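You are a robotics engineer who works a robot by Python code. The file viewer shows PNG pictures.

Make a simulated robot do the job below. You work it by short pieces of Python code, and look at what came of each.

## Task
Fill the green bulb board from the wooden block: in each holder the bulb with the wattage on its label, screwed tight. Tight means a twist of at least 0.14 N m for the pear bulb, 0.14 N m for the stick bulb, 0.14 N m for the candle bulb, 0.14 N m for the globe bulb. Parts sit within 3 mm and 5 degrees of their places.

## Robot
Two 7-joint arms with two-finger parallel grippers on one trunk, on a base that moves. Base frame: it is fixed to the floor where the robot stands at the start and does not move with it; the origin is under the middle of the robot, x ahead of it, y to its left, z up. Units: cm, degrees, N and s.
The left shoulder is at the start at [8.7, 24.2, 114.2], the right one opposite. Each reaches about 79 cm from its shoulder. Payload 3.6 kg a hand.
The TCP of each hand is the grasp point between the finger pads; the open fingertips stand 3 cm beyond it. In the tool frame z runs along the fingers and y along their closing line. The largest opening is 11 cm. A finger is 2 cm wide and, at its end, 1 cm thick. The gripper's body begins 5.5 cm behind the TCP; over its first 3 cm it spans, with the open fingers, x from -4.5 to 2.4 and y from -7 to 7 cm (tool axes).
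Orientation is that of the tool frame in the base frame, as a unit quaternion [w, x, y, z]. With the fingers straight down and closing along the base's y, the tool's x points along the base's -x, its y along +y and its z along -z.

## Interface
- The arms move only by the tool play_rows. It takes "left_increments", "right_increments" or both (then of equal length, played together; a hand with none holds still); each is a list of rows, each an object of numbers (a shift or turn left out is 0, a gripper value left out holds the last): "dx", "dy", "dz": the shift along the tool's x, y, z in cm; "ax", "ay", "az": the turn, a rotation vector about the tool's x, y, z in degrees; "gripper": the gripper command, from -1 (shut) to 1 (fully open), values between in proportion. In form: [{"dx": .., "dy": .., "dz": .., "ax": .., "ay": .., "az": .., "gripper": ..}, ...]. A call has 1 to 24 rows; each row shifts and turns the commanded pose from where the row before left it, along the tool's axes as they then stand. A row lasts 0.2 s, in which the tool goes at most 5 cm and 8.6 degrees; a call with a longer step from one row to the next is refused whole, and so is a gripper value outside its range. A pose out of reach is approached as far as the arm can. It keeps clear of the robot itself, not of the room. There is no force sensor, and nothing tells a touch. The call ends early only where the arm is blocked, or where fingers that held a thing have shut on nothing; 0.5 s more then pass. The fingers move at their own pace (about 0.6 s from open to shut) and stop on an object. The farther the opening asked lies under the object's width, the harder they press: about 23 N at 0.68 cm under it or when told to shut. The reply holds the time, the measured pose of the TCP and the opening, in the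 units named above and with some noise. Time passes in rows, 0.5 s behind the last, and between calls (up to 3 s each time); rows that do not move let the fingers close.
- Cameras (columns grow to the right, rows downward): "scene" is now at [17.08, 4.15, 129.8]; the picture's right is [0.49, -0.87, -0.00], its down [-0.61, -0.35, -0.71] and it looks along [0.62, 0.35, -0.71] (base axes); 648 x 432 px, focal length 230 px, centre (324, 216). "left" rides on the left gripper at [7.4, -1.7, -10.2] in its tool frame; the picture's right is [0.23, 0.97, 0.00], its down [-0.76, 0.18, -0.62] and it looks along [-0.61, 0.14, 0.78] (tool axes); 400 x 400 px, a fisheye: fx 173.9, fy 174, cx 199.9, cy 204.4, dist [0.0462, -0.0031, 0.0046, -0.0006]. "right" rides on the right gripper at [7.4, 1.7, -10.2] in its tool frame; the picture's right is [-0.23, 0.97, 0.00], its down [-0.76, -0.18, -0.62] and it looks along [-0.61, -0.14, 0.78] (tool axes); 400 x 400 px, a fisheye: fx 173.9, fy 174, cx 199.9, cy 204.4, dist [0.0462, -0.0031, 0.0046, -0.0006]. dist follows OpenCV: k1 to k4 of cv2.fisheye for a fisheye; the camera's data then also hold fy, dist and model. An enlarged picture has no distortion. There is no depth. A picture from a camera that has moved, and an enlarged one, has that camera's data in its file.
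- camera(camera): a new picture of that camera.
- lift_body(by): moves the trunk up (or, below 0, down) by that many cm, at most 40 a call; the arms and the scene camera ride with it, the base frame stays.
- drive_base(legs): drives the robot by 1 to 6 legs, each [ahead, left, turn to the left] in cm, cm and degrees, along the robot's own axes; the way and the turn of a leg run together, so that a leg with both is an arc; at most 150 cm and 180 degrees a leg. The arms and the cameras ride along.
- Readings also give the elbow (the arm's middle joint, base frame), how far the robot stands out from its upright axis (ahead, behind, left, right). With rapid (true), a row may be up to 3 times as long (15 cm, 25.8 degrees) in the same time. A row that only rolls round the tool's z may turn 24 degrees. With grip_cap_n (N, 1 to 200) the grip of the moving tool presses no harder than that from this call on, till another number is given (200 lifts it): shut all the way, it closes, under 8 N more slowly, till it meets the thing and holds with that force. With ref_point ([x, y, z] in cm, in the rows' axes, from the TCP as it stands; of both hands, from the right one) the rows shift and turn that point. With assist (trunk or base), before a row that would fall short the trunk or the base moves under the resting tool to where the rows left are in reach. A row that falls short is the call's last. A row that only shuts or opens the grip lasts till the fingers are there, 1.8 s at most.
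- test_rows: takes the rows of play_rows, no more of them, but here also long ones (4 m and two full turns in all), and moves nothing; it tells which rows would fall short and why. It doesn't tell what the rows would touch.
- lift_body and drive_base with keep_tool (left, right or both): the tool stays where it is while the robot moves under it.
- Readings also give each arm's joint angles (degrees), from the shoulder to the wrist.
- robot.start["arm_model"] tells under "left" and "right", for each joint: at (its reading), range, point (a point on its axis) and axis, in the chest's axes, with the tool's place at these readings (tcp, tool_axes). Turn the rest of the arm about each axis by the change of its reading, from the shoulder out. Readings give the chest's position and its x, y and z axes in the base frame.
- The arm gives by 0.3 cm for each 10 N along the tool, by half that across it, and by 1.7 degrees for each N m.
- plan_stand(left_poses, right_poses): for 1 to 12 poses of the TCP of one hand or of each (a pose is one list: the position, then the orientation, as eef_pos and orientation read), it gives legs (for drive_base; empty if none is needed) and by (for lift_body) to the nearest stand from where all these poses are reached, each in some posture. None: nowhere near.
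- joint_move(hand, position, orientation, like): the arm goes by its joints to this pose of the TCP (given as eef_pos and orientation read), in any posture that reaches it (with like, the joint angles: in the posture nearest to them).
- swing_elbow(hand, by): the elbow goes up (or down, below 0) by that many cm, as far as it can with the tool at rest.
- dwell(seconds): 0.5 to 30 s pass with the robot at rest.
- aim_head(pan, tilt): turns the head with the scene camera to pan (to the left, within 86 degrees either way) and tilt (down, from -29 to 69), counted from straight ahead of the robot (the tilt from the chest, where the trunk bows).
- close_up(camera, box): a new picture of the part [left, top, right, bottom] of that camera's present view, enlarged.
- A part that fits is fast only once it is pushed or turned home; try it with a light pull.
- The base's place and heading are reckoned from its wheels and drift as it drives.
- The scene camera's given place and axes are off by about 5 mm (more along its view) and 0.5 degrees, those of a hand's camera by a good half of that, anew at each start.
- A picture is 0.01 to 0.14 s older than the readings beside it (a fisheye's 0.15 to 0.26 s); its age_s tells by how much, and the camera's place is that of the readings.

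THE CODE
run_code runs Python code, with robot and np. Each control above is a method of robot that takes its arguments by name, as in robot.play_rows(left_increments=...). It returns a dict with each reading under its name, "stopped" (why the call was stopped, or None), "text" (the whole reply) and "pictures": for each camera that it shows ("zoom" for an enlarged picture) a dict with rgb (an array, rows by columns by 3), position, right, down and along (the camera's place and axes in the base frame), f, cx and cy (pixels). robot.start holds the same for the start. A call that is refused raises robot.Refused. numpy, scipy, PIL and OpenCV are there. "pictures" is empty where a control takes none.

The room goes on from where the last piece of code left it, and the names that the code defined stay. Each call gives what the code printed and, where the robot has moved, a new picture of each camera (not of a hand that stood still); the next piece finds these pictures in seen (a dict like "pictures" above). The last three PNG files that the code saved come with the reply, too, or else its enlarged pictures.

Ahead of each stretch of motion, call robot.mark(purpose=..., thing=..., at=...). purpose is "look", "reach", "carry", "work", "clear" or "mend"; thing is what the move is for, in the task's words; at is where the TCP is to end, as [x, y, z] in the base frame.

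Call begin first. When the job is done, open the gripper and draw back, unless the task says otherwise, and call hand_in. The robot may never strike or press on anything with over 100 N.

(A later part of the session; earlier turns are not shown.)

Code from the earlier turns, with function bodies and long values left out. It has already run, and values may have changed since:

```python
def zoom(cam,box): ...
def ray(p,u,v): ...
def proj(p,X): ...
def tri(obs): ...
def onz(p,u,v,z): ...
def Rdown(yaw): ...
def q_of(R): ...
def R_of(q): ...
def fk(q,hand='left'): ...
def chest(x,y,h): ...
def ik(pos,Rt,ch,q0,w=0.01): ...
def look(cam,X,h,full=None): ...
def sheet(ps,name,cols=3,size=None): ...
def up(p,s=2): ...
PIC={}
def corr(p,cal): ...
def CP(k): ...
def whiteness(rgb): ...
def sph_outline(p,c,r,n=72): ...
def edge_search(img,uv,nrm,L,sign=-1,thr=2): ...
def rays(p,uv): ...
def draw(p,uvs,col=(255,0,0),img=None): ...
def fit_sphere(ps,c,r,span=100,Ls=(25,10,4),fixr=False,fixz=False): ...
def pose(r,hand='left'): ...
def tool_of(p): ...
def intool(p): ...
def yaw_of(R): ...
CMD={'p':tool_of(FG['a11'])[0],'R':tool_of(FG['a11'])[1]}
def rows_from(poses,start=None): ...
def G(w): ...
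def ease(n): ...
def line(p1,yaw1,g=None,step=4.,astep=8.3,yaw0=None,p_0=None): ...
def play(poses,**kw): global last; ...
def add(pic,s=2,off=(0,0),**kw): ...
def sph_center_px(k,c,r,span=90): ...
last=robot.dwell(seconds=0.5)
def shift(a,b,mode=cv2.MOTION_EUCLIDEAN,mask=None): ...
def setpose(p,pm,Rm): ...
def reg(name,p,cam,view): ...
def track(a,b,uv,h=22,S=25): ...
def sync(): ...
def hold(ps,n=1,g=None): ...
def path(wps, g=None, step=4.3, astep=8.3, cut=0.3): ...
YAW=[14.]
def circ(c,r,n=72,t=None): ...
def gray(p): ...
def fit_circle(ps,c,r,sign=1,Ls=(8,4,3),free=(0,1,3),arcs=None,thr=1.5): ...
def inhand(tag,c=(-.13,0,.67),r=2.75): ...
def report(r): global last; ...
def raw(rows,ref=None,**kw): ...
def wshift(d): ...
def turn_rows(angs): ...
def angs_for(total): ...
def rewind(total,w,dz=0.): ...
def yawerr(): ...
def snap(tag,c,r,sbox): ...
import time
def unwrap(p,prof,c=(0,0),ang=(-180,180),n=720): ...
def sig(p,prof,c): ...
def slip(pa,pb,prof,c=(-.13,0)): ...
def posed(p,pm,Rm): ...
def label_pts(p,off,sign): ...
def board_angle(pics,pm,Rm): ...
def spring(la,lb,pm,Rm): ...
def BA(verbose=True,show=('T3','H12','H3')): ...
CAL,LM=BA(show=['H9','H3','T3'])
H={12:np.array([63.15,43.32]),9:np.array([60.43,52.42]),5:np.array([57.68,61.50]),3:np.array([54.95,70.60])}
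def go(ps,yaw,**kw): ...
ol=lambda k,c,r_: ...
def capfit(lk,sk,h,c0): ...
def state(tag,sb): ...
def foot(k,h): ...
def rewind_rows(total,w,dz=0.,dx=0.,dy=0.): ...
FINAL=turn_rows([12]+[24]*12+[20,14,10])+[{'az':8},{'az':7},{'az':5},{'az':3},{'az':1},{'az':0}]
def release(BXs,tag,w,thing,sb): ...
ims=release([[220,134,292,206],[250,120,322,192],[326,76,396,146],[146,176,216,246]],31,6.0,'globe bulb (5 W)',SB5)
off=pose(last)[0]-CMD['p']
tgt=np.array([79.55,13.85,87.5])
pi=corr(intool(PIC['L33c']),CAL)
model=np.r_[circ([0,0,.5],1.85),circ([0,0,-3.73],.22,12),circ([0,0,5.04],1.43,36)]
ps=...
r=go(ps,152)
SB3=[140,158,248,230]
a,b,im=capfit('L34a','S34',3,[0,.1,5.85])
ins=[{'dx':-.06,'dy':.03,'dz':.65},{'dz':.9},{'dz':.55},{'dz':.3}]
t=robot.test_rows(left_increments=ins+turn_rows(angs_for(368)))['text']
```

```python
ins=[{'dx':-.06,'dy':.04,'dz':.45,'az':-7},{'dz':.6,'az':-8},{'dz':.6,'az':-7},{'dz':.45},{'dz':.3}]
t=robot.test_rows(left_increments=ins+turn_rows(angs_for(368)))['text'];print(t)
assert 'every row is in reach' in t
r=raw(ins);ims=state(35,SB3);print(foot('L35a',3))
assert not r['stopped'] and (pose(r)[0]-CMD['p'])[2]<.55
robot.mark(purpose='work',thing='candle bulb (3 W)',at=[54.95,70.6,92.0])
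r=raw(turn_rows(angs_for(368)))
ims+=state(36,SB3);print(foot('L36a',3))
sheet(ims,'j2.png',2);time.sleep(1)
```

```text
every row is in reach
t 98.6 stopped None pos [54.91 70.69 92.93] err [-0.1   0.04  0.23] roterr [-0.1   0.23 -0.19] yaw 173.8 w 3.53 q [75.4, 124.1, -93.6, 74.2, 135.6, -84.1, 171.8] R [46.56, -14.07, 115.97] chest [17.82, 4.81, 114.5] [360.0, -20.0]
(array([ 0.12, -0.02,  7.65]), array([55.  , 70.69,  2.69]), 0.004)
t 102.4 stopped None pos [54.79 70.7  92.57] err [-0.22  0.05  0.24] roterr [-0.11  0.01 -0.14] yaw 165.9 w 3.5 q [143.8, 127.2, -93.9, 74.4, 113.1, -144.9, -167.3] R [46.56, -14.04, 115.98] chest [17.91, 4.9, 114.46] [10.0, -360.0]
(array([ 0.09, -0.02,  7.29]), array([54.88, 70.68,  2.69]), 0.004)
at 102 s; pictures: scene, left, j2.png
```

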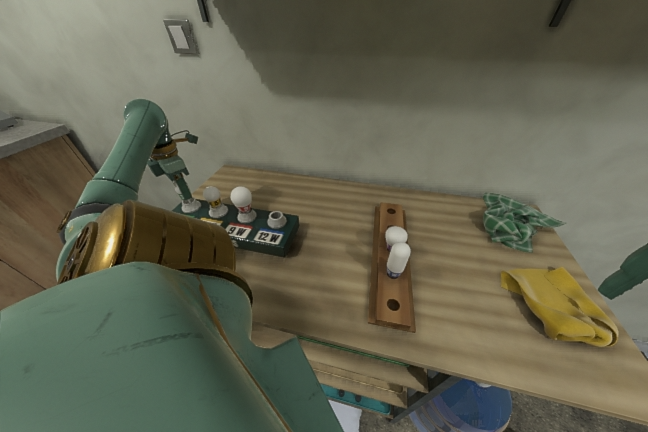

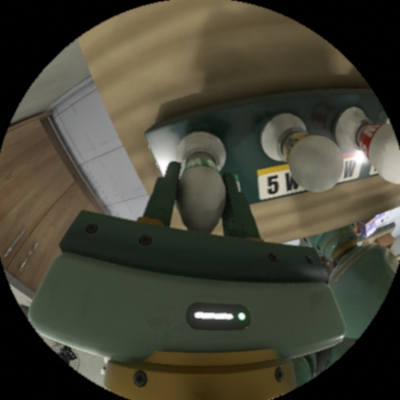

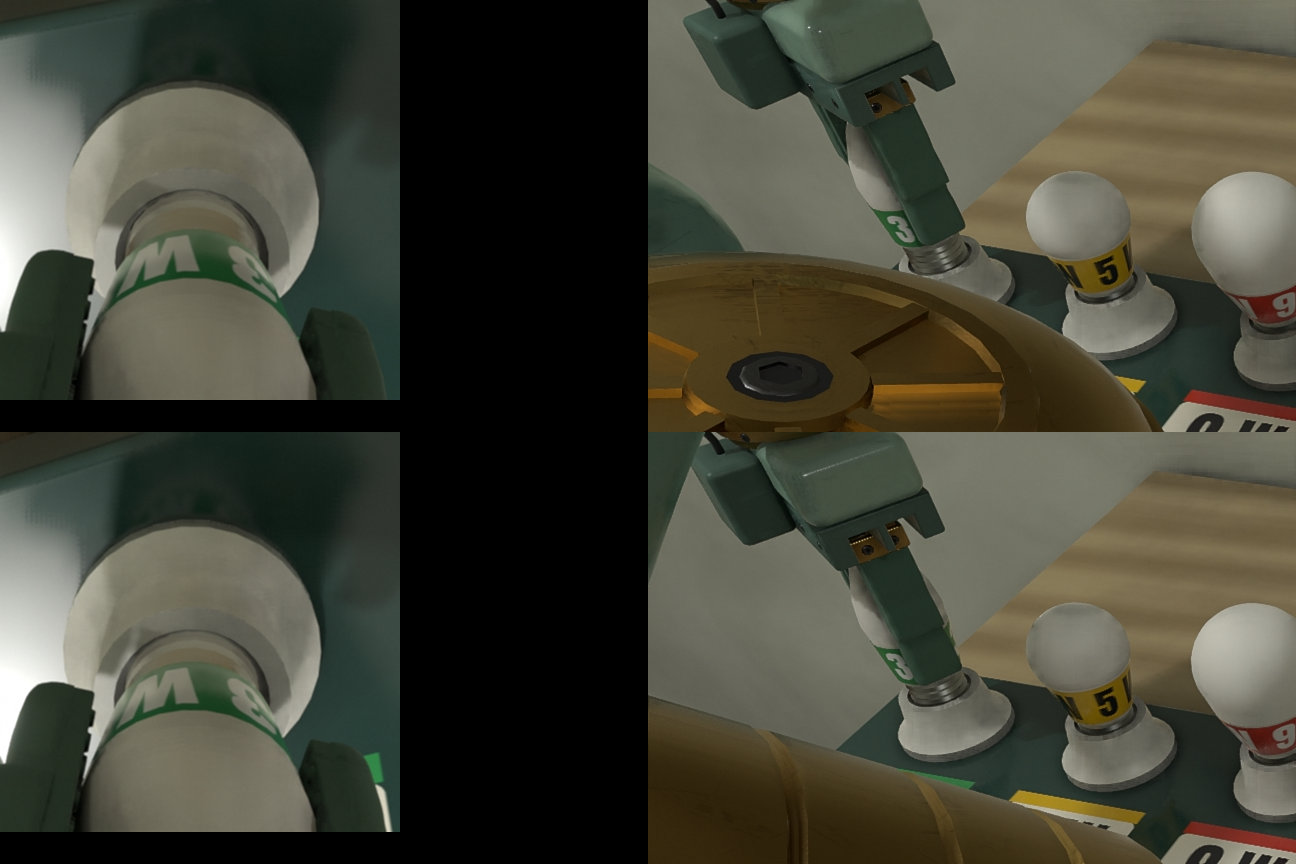

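```python
def chk(rows):
    t=robot.test_rows(left_increments=rows)['text']
    assert 'every row is in reach' in t, t
    return rows
r=raw(chk(rewind_rows(368,5.2,dz=-.1,dx=.02)));ims=state(37,SB3);print(foot('L37a',3))
assert not r['stopped'] and 3.2<r['left_grip_width']<3.8
r=raw(chk(turn_rows(angs_for(368))));ims+=state(38,SB3);f_=foot('L38a',3);print(f_)
sheet(ims,'k2.png',2);time.sleep(1)
```

```text
t 107.6 stopped None pos [54.96 70.54 92.55] err [-0.07 -0.11  0.12] roterr [0.13 0.34 0.16] yaw 174.2 w 3.54 q [69.6, 123.8, -93.6, 74.5, 138.6, -79.5, 169.3] R [46.61, -14.04, 115.95] chest [17.94, 4.92, 114.51] [360.0, -20.0]
(array([ 0.06, -0.03,  7.27]), array([54.98, 70.58,  2.68]), 0.004)
t 111.6 stopped None pos [54.77 70.66 92.26] err [-0.26  0.01  0.2 ] roterr [ 0.14  0.21 -0.25] yaw 165.7 w 3.54 q [143.6, 127.4, -94.4, 74.5, 112.3, -143.7, -168.2] R [46.63, -14.07, 115.94] chest [17.96, 4.89, 114.5] [10.0, -360.0]
(array([ 0.04, -0.01,  6.98]), array([54.79, 70.67,  2.69]), 0.004)
at 112 s; pictures: scene, k2.png
```

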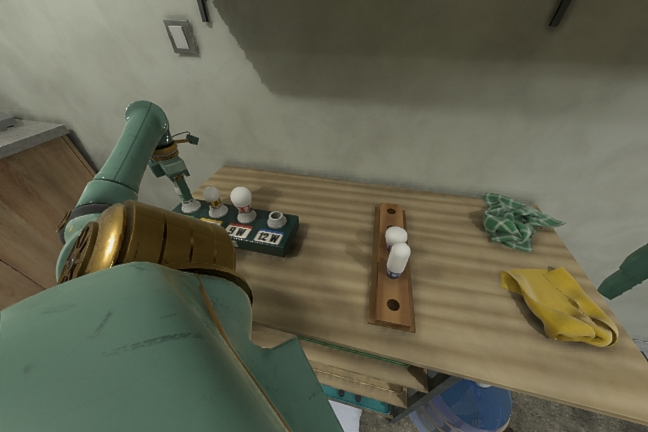

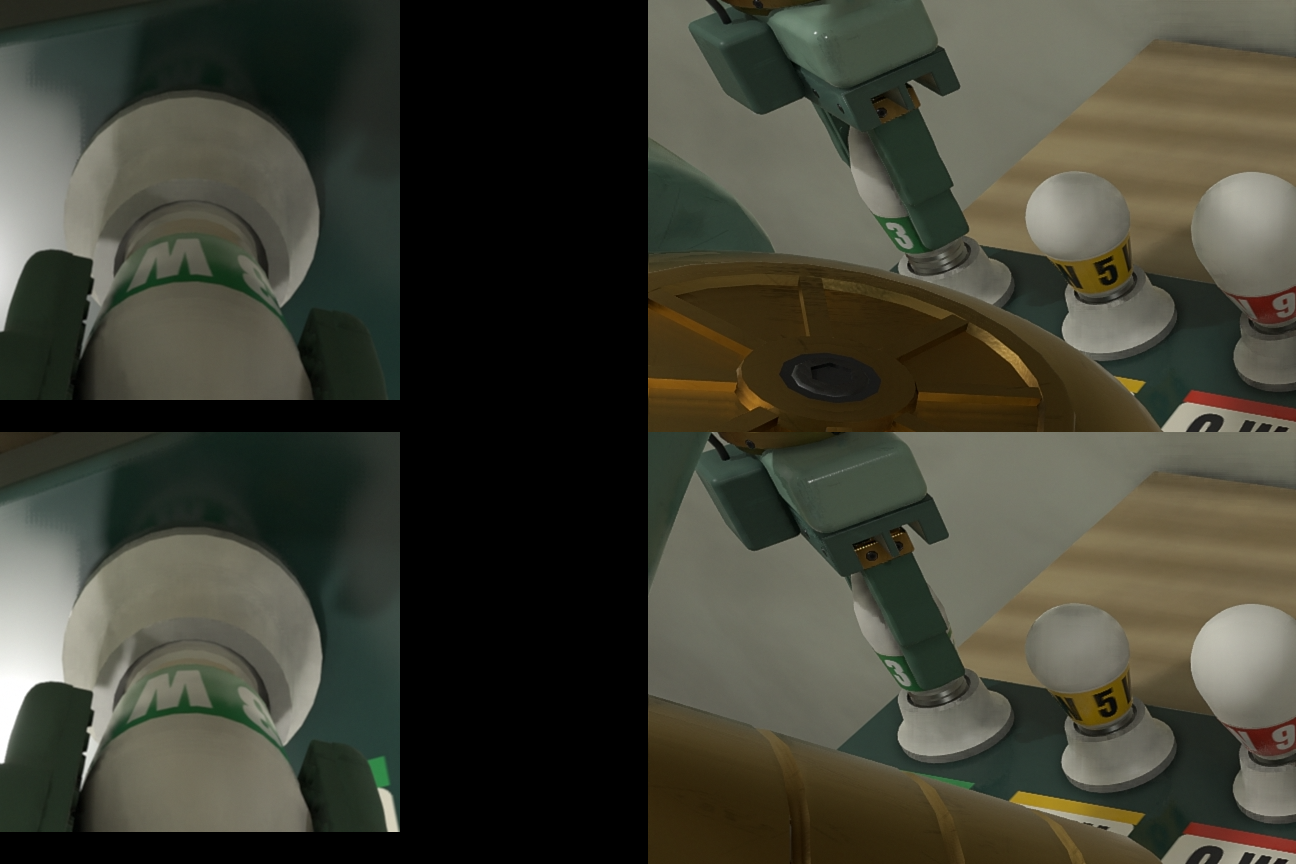

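```python
r=raw(chk(rewind_rows(370,5.2,dz=-.1)));ims=state(39,SB3);print(foot('L39a',3))
assert not r['stopped'] and 3.2<r['left_grip_width']<3.8
r=raw(chk(FINAL));ims+=state(40,SB3);f_=foot('L40a',3);print(f_)
sheet(ims,'l2.png',2);time.sleep(1)
```

```text
t 116.8 stopped None pos [54.89 70.76 92.51] err [-0.14  0.11  0.35] roterr [ 0.01  0.34 -0.13] yaw 175.9 w 3.51 q [69.4, 123.6, -93.8, 74.2, 138.8, -79.3, 170.7] R [46.57, -14.1, 115.95] chest [17.92, 4.85, 114.44] [360.0, -20.0]
(array([ 0.1 , -0.  ,  7.23]), array([54.95, 70.76,  2.68]), 0.004)
t 121.3 stopped None pos [55.05 70.66 92.31] err [0.02 0.01 0.5 ] roterr [0.25 0.2  0.52] yaw 168.5 w 3.47 q [143.2, 127.2, -94.6, 74.4, 112.3, -143.1, -165.7] R [46.59, -14.05, 115.96] chest [17.94, 4.9, 114.45] [10.0, -360.0]
(array([-0.08,  0.01,  7.03]), array([54.95, 70.7 ,  2.7 ]), 0.004)
at 121 s; pictures: scene, l2.png
```

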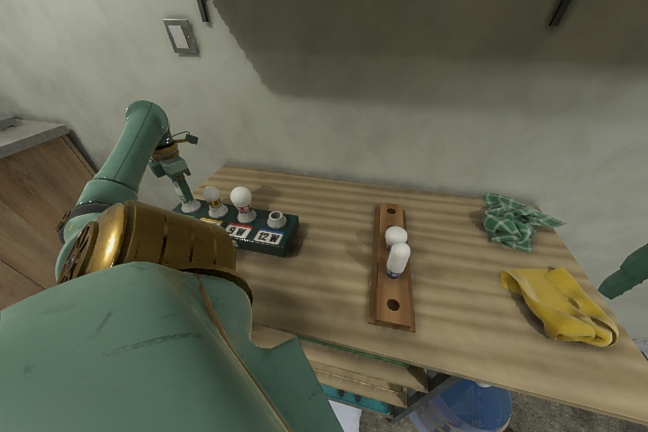

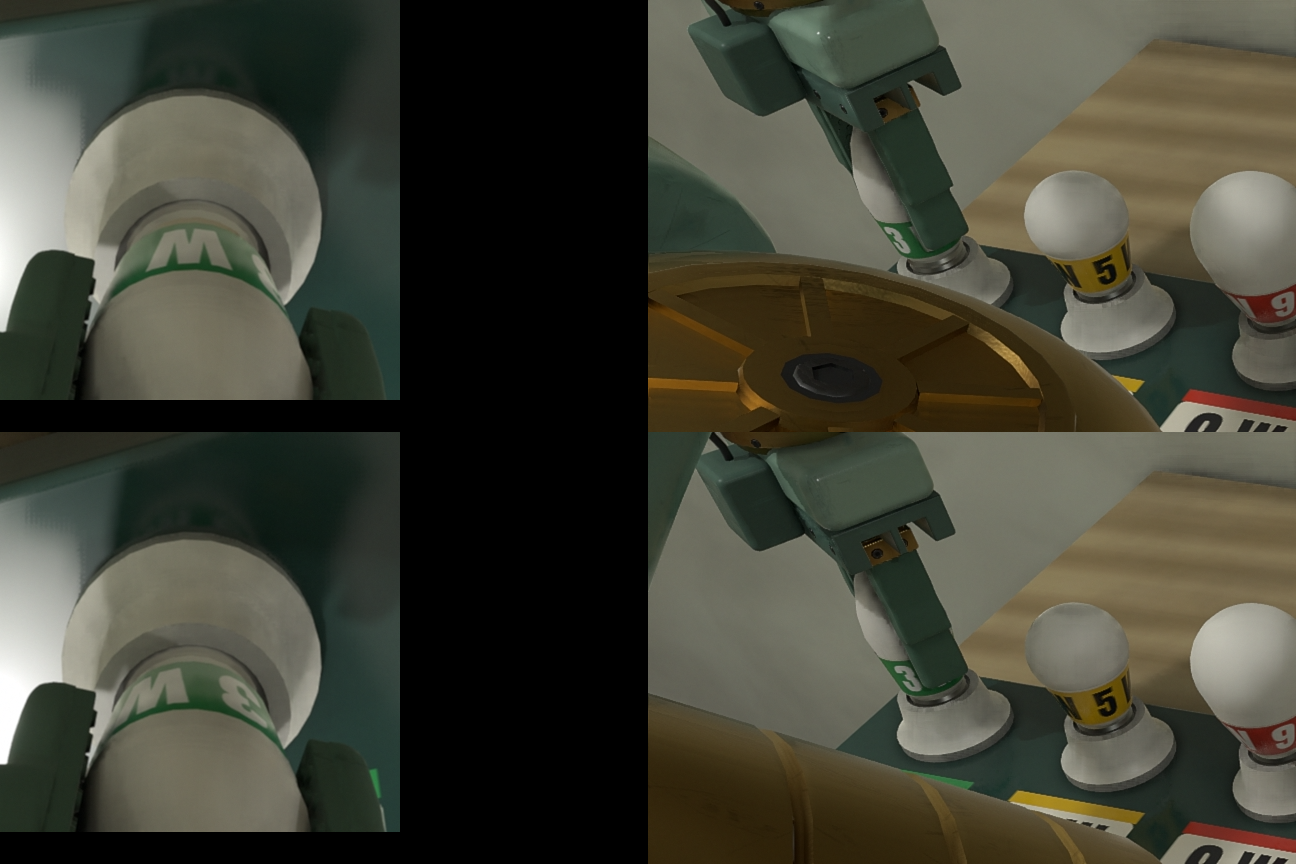

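```python
ims=release([[240,150,312,222],[300,130,372,202],[228,130,300,202]],41,5.6,'candle bulb (3 W)',SB3)
x,e,im=fit_sphere([CP(k) for k in ['L32b','Lblk2','Rblk1','Sblk2']],[64.41,8.81,91.54],1.99,span=85,Ls=(10,5,3));print('stick',x,e)
sheet(ims[:4]+im[:2],'m2.png',3);sheet([up(ims[4])],'m3.png',1);print(YAW);time.sleep(1)
```

```text
t 122.1 stopped None pos [54.96 70.65 92.25] err [-0.07  0.    0.44] roterr [0.14 0.22 0.07] yaw 168.1 w 5.65 q [143.3, 127.3, -94.5, 74.3, 112.2, -143.2, -166.3] R [46.58, -14.06, 115.95] chest [17.93, 4.89, 114.44] [10.0, -360.0]
n 87 move [-0.11  0.04 -0.03  0.09 -0.04 -1.17] sd [0.01 0.   0.02 0.05 0.07 0.03] -> twist 0.69 N m
stick [64.39  8.82 91.58  1.98] 0.023435422325934097
[-192.0]
at 122 s; pictures: scene, left, m2.png, m3.png
```

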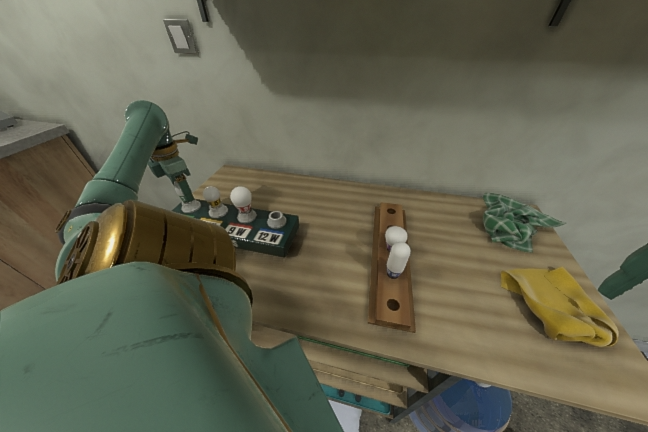

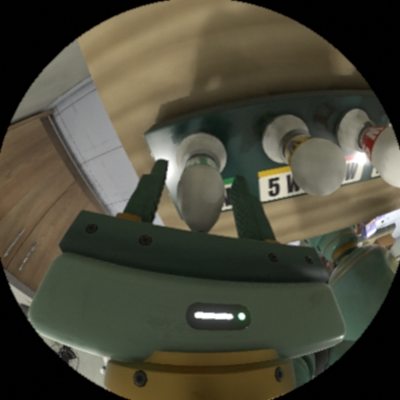

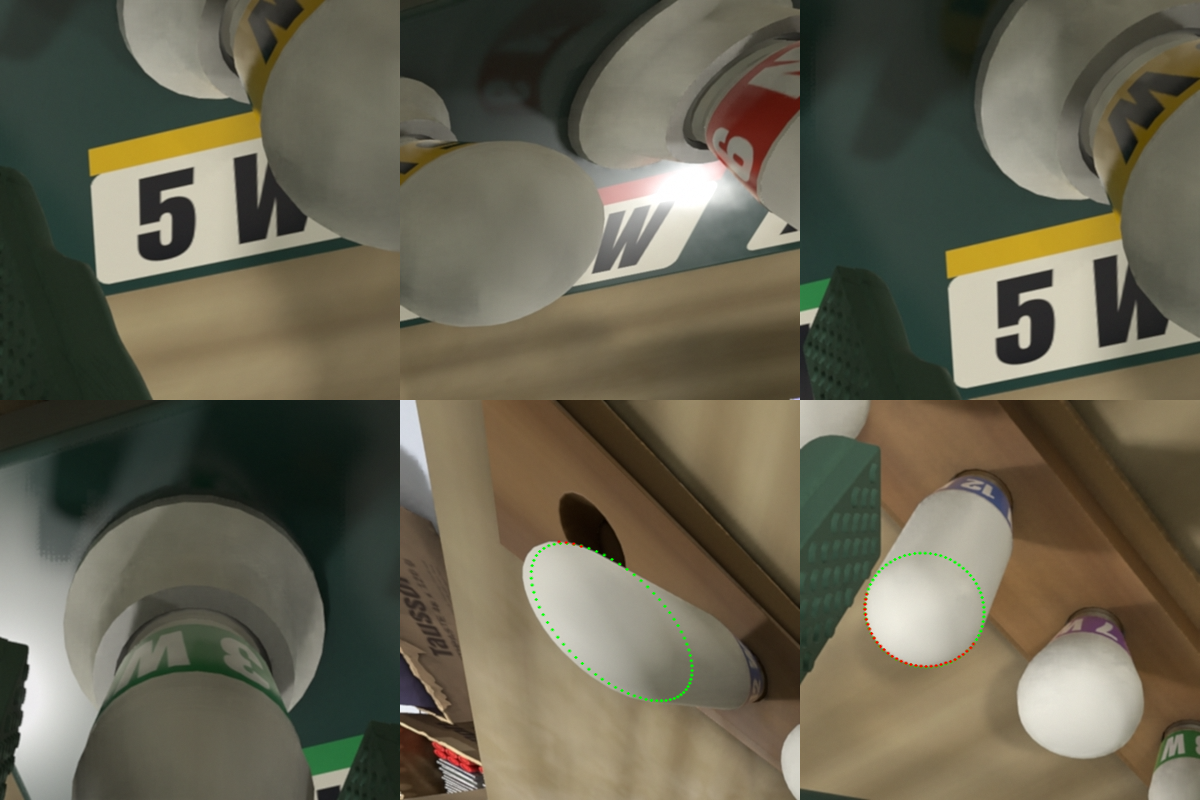

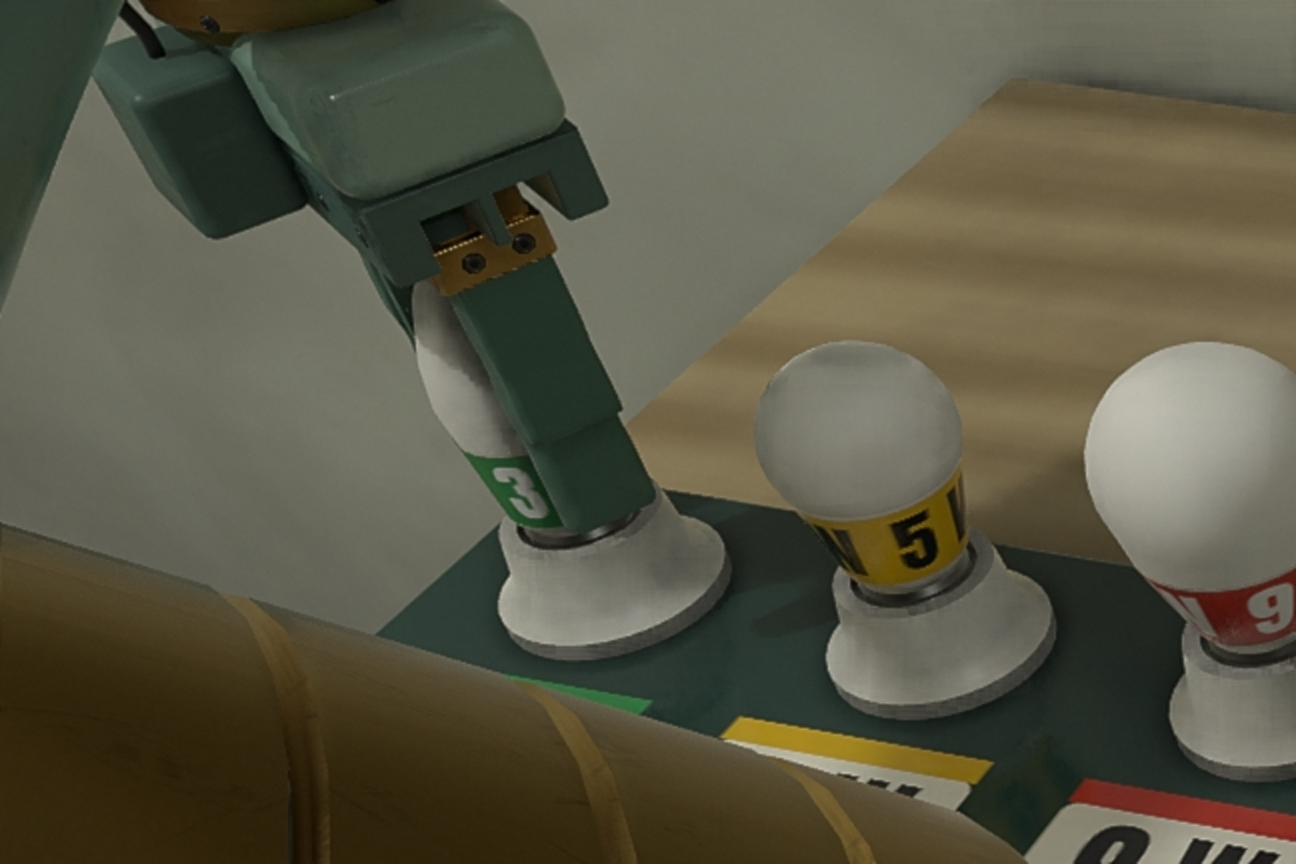

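```python
CMD['p'][2]+=.3
y0=YAW[0]
ps=hold(path([list(CMD['p'][:2])+[99,y0+15],[55.6,68.5,102.5,y0+26],[64,12,102.5,-38],[64.42,8.78,98.3,-24]],g=G(6.2),astep=8.5,step=4.6),2)
print(len(ps))
for p_ in ps[:8]+ps[-6:]: print(p_[0],round(yaw_of(p_[1])))
assert len(ps)<=24
robot.mark(purpose='reach',thing='stick bulb (12 W)',at=[64.4,8.8,89.8])
r=go(ps,-24)
reg('L42a',zoom('left',[162,112,242,192]),'left','left42');reg('S42',zoom('scene',[345,212,453,284]),'scene','scene1')
x,e,im=fit_sphere([CP('L42a')],[64.41,8.81,91.54],1.99,span=80,Ls=(20,10,5,3),fixr=True);print(x,e)
x1,e,im=fit_sphere([CP('L42a')],[64.41,8.81,91.54],1.99,span=80,Ls=(20,10,5,3),fixz=True);print(x1,e)
pt,Rt=pose(last);pts=pt+Rt.apply([[a,s*3.1,z] for a in(-1,1) for s in (-1,1) for z in np.arange(-2,3.1,.5)])
def smodel(p,c): return np.r_[sph_outline(p,[*c,91.54],1.99,36)[0],circ([*c,85.5],1.99,36),circ([*c,82.46],1.43,36)]
sheet([up(draw(CP('L42a'),proj(CP('L42a'),smodel(CP('L42a'),x1[:2])))),up(draw(CP('S42'),proj(CP('S42'),np.r_[smodel(CP('S42'),x1[:2]),pts]))[:,100:500])],'n2.png',2);time.sleep(1)
```

```text
23
[55.03 70.65 94.44] 173
[55.1  70.39 98.15] -178
[ 55.4   69.12 101.02] -170
[ 55.93  65.8  101.55] -162
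[ 56.48  62.29 101.85] -153
[ 57.02  58.72 102.07] -145
[ 57.57  55.11 102.23] -136
[ 58.12  51.47 102.35] -128
[ 63.54  15.02 101.38] -43
[ 64.01  11.75 100.71] -35
[64.31  9.66 99.44] -28
[64.42  8.78 98.3 ] -24
[64.42  8.78 98.3 ] -24
[64.42  8.78 98.3 ] -24
23 rows
t 126.8 stopped None pos [64.35  8.85 98.36] err [-0.07  0.07  0.06] roterr [0.25 0.06 0.23] yaw -23.8 w 6.25 q [87.6, 53.1, -67.2, 114.3, 136.1, -132.1, 111.6] R [46.59, -14.08, 115.96] chest [17.94, 4.87, 114.46] [300.0, -70.0]
[64.4   8.84 91.54  1.99] 0.0018419545662582415
[64.4   8.84 91.54  1.99] 0.0019005520572976664
at 127 s; pictures: scene, left, n2.png
```

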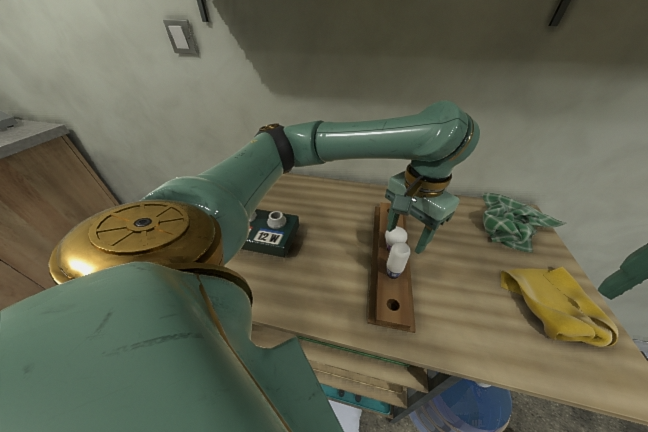

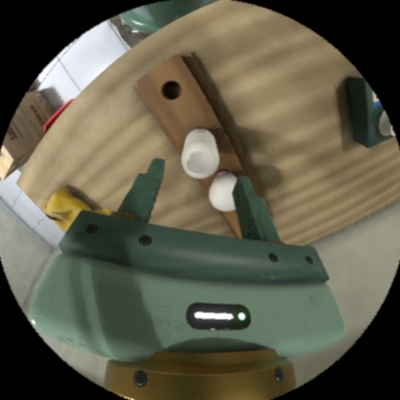

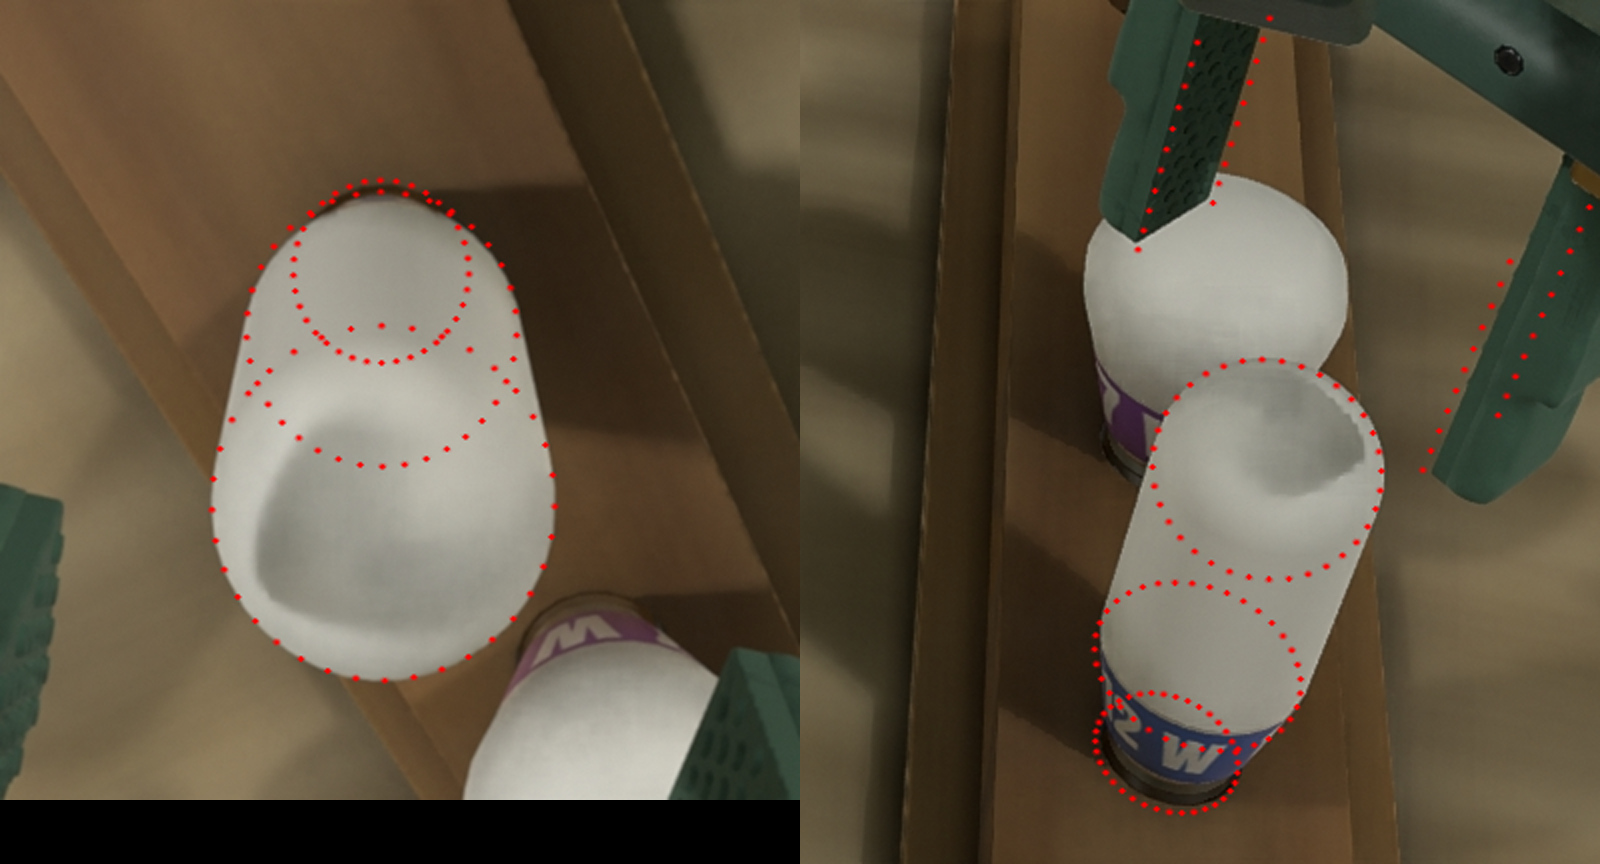

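```python
off=pose(last)[0]-CMD['p'];tgt=np.array([64.44,8.82,89.8])
r=go(hold(path([list(tgt-off)+[-2]],step=2.6),1,-1),-2)
reg('L43c',zoom('left',[145,125,265,245]),'left','left43')
pi=corr(intool(PIC['L43c']),CAL);model=np.r_[sph_outline(pi,[0,0,-1.74],1.99,36)[0],circ([0,0,4.3],1.99,36),circ([0,0,7.34],1.43,36)]
sheet([up(draw(pi,proj(pi,model))),zoom('scene',[345,212,453,284])],'o2.png',2);time.sleep(1)
```

```text
6 rows
t 129.1 stopped None pos [64.29  8.78 89.87] err [-0.22  0.03  0.13] roterr [ 0.    0.23 -0.18] yaw -2.2 w 3.77 q [74.1, 53.0, -67.0, 113.6, 117.1, -120.0, 123.1] R [46.6, -14.08, 115.95] chest [17.87, 4.78, 114.54] [320.0, -50.0]
at 129 s; pictures: scene, left, o2.png
```

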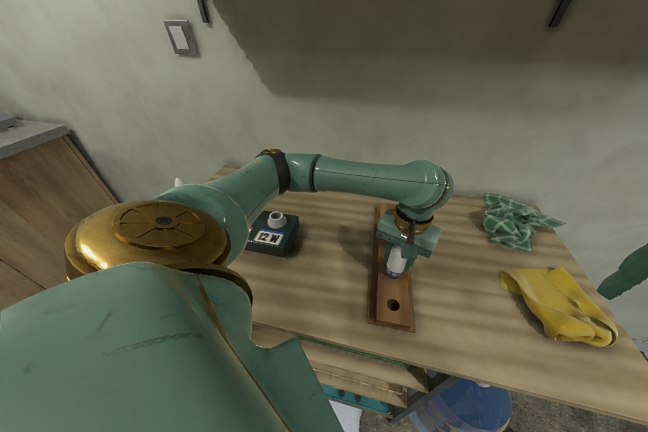

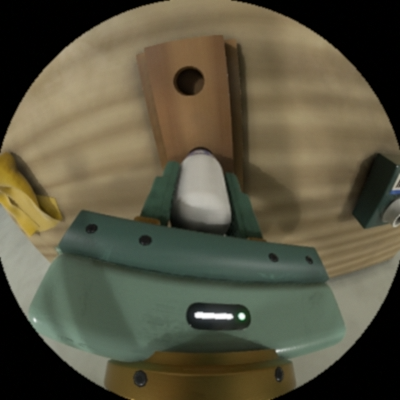

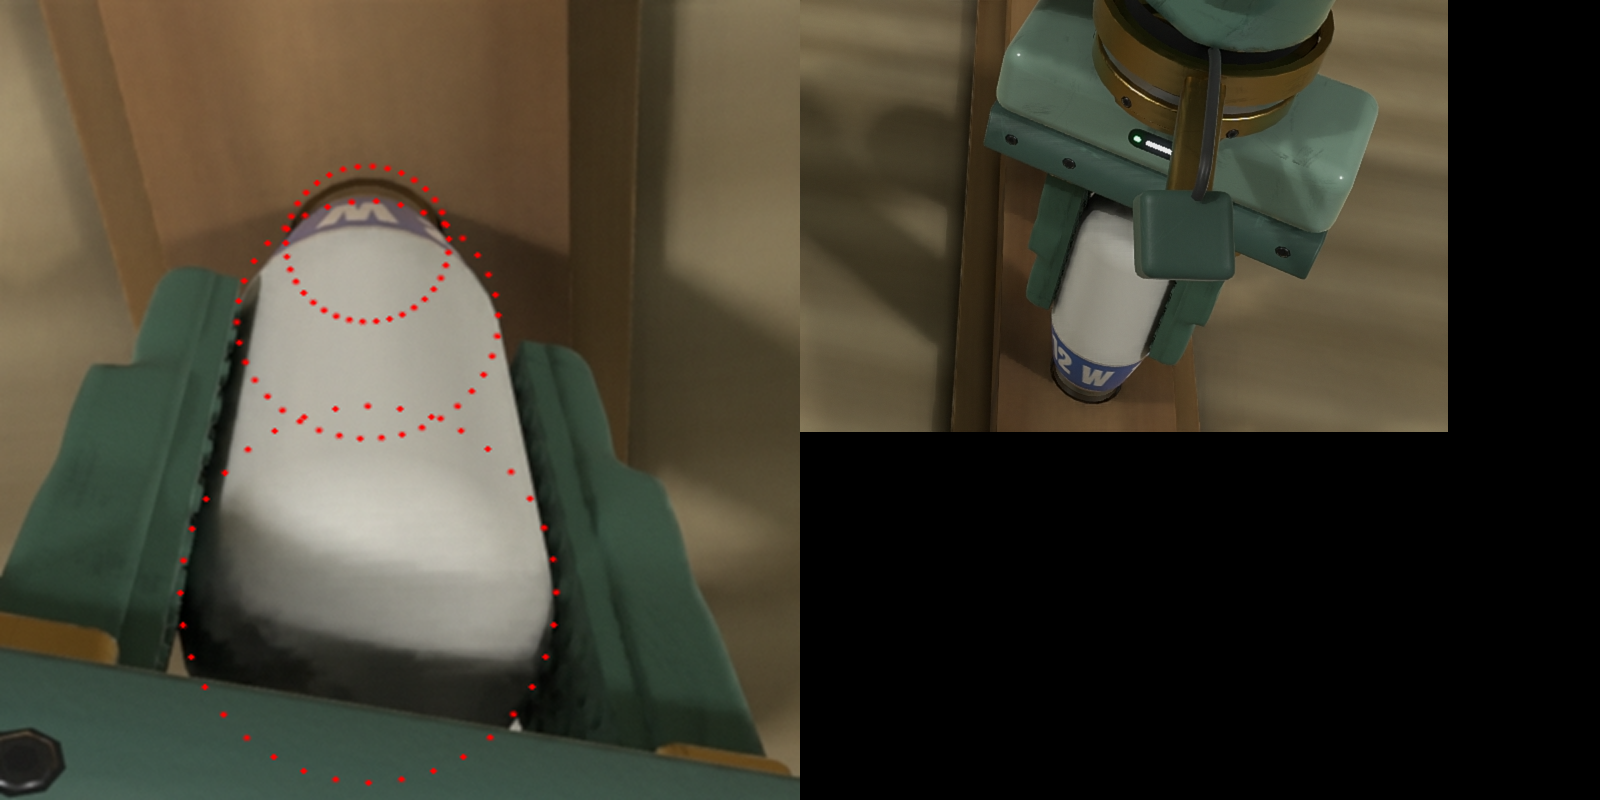

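```python
ps=hold(path([list(CMD['p'][:2])+[94.5,3],[64.4,12,100,10],[63.3,40,101,108],[63.15,43.2,97.4,120]],step=4.4,astep=8.5),2)
print(len(ps))
robot.mark(purpose='carry',thing='stick bulb (12 W)',at=[63.15,43.3,95.3])
r=go(ps,120)
SB12=[218,170,326,242];LB=[166,108,238,180]
state(44,SB12)
a,b,im=capfit('L44a','S44',12,[-.12,0,8.2]);print(foot('L44a',12));sheet([up(i,1.5) for i in im],'p2.png',2);time.sleep(1)
```

```text
19
19 rows
t 133.3 stopped None pos [62.93 43.27 97.45] err [-0.22  0.07  0.05] roterr [-0.08  0.31 -0.41] yaw 119.6 w 3.77 q [44.7, 121.5, -53.1, 115.5, 131.2, -79.1, 168.9] R [46.61, -14.07, 115.94] chest [17.89, 4.79, 114.5] [360.0, -40.0]
rim [ 0.09 -0.22  9.95] 1.478 cap [-0.09 -0.02  8.14] 0.007 scene shift [0.21 0.67] to go [ 0.18 -0.2   2.27]
(array([ 0.03, -0.21, 12.17]), array([63.06, 43.33,  2.69]), 0.004)
at 133 s; pictures: scene, left, p2.png
```

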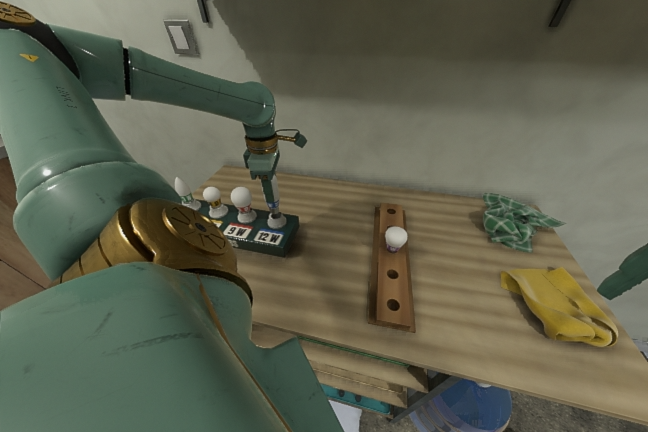

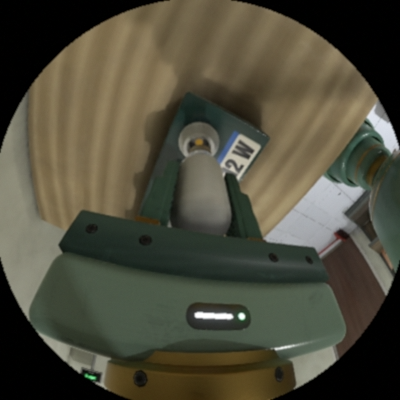

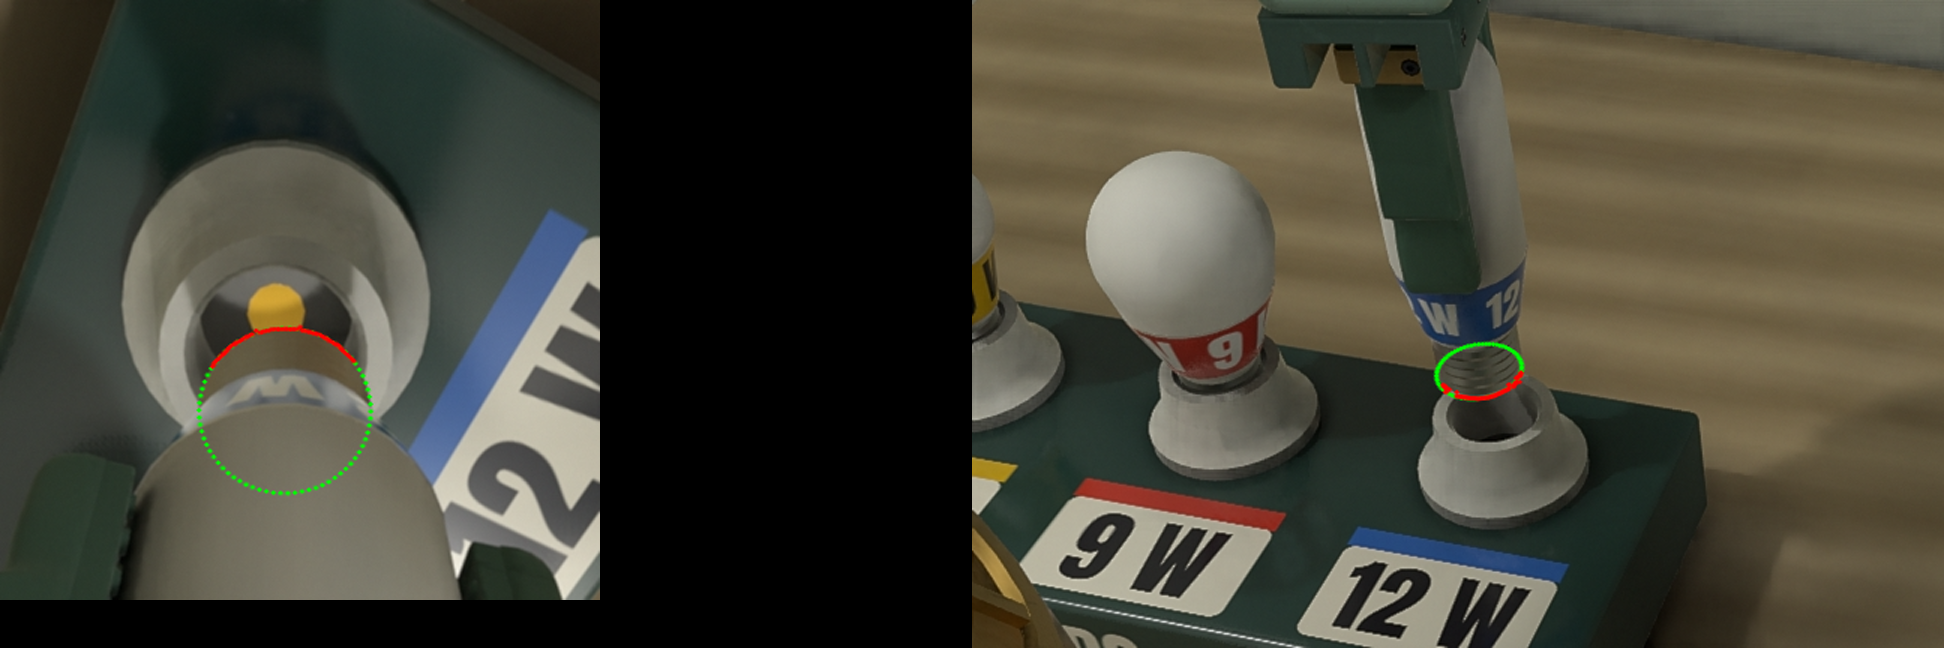

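```python
ins=[{'dx':.18,'dy':-.2,'dz':.55},{'dz':.9},{'dz':.6},{'dz':.3}]
chk(ins+turn_rows(angs_for(368)))
r=raw(ins);ims=state(45,SB12);f_=foot('L45a',12);print(f_)
assert not r['stopped'] and (pose(r)[0]-CMD['p'])[2]<.45
robot.mark(purpose='work',thing='stick bulb (12 W)',at=[63.15,43.3,94.3])
r=raw(turn_rows(angs_for(368)),ref=[-.13,0,0])
ims+=state(46,SB12);f_=foot('L46a',12);print(f_)
sheet(ims,'q3.png',2);time.sleep(1)
```

```text
t 134.4 stopped None pos [63.36 43.26 95.22] err [-0.05  0.12  0.17] roterr [ 0.13  0.45 -0.  ] yaw 120.0 w 3.77 q [36.5, 122.0, -52.0, 115.4, 129.0, -70.3, 166.2] R [46.6, -14.01, 115.96] chest [17.87, 5.01, 114.55] [360.0, -50.0]
(array([-0.09, -0.07,  9.94]), array([63.3 , 43.39,  2.66]), 0.004)
t 138.4 stopped None pos [63.24 43.25 94.8 ] err [-0.16  0.11  0.12] roterr [ 0.1   0.35 -0.14] yaw 111.9 w 3.81 q [127.4, 112.4, -108.4, 115.2, 127.8, -125.1, -172.7] R [46.54, -14.04, 115.98] chest [17.94, 4.94, 114.57] [20.0, -360.0]
(array([-0.05, -0.05,  9.52]), array([63.21, 43.33,  2.69]), 0.005)
at 138 s; pictures: scene, left, q3.png
```

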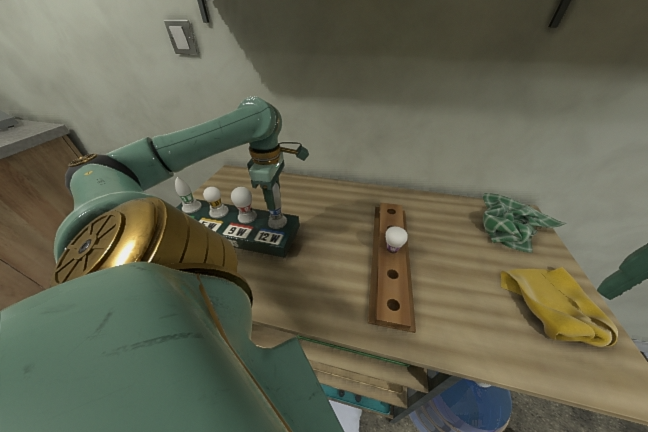

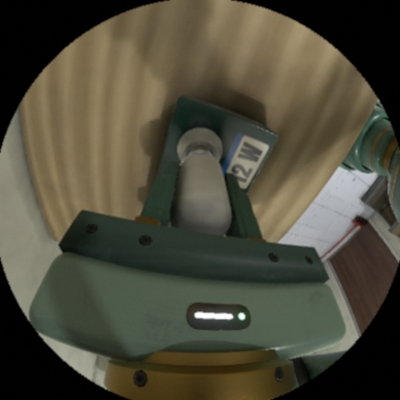

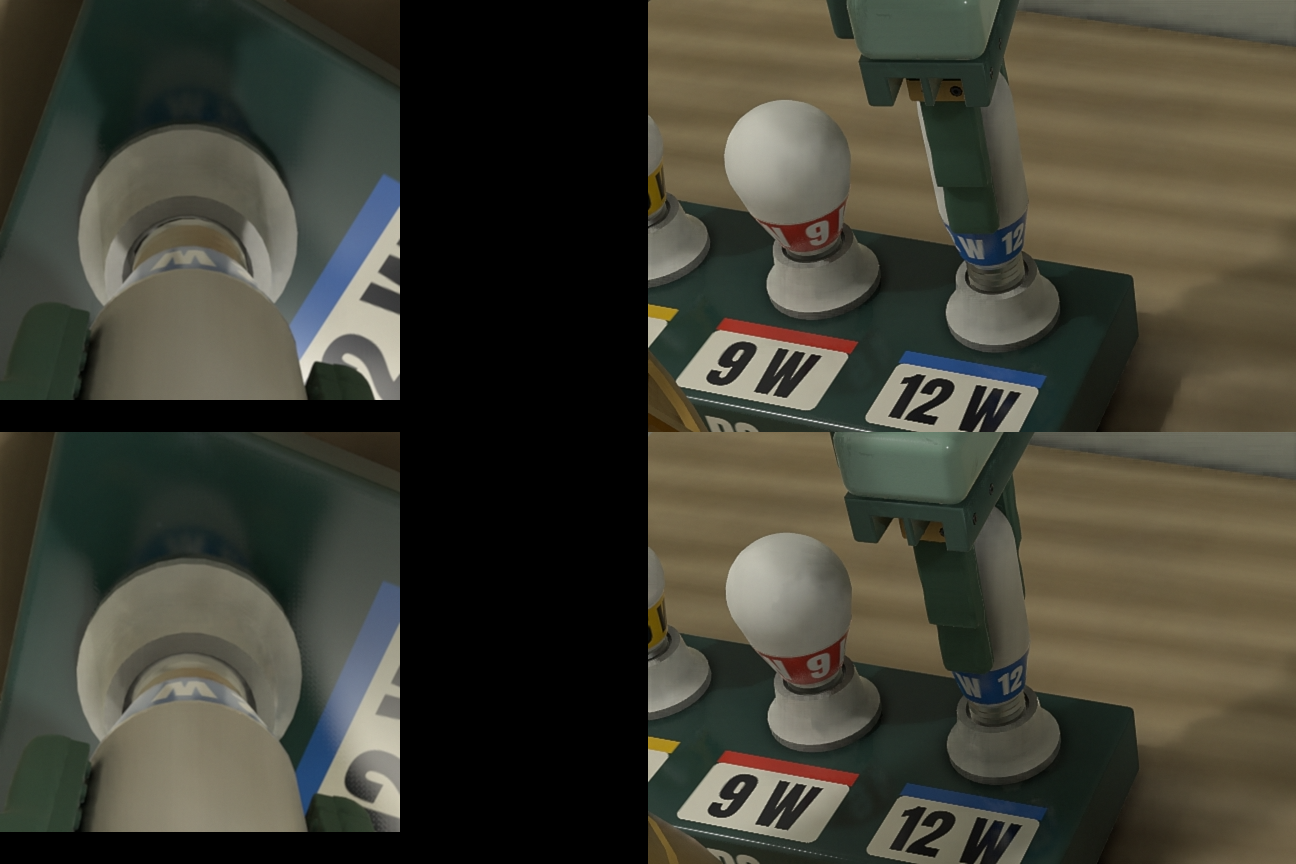

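```python
r=raw(chk(rewind_rows(374,5.5,dz=-.1,dx=-.1,dy=-.03)));ims=state(47,SB12);print(foot('L47a',12))
assert not r['stopped'] and 3.5<r['left_grip_width']<4.1
r=raw(chk(turn_rows(angs_for(368))));ims+=state(48,SB12);f_=foot('L48a',12);print(f_)
sheet(ims,'r2.png',2);time.sleep(1)
```

```text
t 144.2 stopped None pos [63.3  43.23 95.  ] err [-0.09 -0.01  0.22] roterr [-0.26  0.   -0.16] yaw 125.8 w 3.85 q [38.5, 121.0, -53.2, 115.2, 128.2, -71.1, 172.5] R [46.55, -14.08, 115.97] chest [17.84, 4.88, 114.56] [360.0, -40.0]
(array([-0.19, -0.03,  9.72]), array([63.21, 43.36,  2.7 ]), 0.003)
t 148.2 stopped None pos [63.14 43.17 94.58] err [-0.25 -0.07  0.17] roterr [-0.1   0.06 -0.26] yaw 117.7 w 3.85 q [110.2, 111.2, -97.4, 115.4, 125.0, -113.6, -172.9] R [46.54, -14.05, 116.0] chest [17.83, 4.91, 114.6] [0.0, -360.0]
(array([-0.14, -0.03,  9.3 ]), array([63.09, 43.29,  2.69]), 0.003)
at 148 s; pictures: scene, left, r2.png
```

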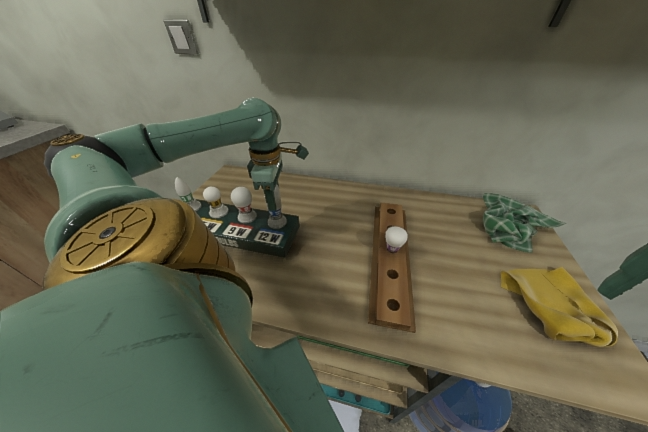

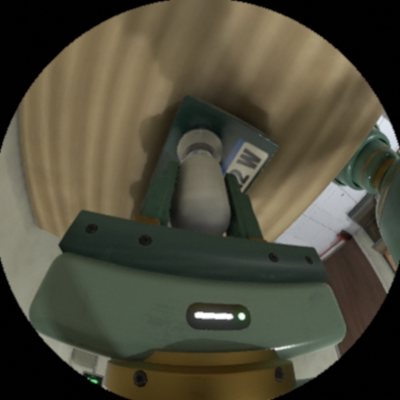

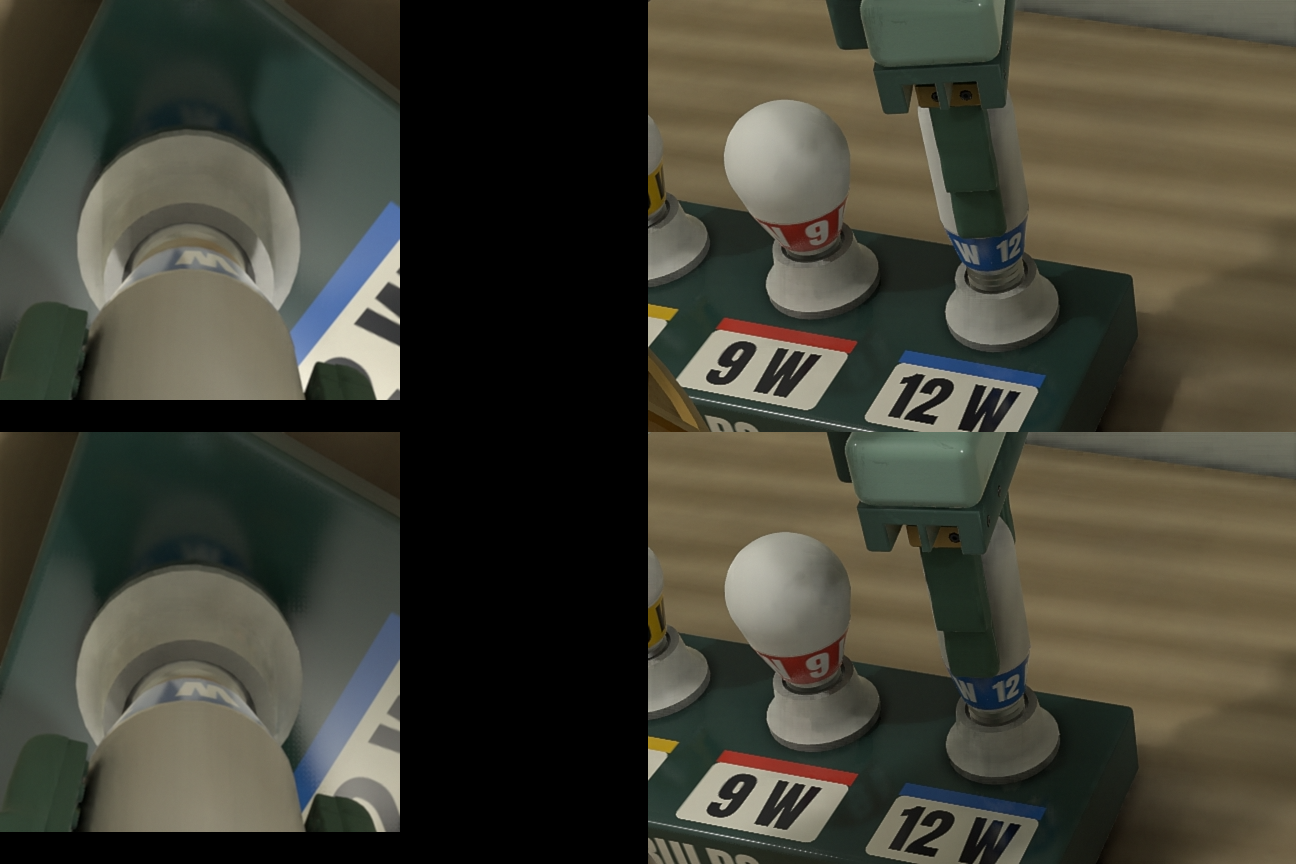

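```python
r=raw(chk(rewind_rows(368,5.5,dz=-.05,dx=-.12)));ims=state(49,SB12);print(foot('L49a',12))
assert not r['stopped'] and 3.5<r['left_grip_width']<4.1
r=raw(chk(FINAL));ims+=state(50,SB12);f_=foot('L50a',12);print(f_)
sheet(ims,'s2.png',2);time.sleep(1)
```

```text
t 153.2 stopped None pos [63.24 43.27 94.71] err [-0.09 -0.08  0.25] roterr [ 0.1  -0.05  0.25] yaw 126.3 w 3.86 q [38.1, 121.1, -53.6, 115.5, 127.2, -70.1, 172.9] R [46.56, -14.08, 115.96] chest [17.84, 4.88, 114.58] [360.0, -40.0]
(array([-0.05,  0.02,  9.43]), array([63.2 , 43.32,  2.7 ]), 0.005)
t 157.9 stopped None pos [63.16 43.26 94.44] err [-0.17 -0.09  0.33] roterr [-0.08  0.31  0.92] yaw 118.9 w 3.81 q [112.6, 111.5, -99.3, 115.2, 124.9, -114.4, -171.6] R [46.56, -14.03, 115.98] chest [17.84, 4.92, 114.58] [0.0, -360.0]
(array([-0.08, -0.03,  9.16]), array([63.1 , 43.34,  2.7 ]), 0.004)
at 158 s; pictures: scene, s2.png
```

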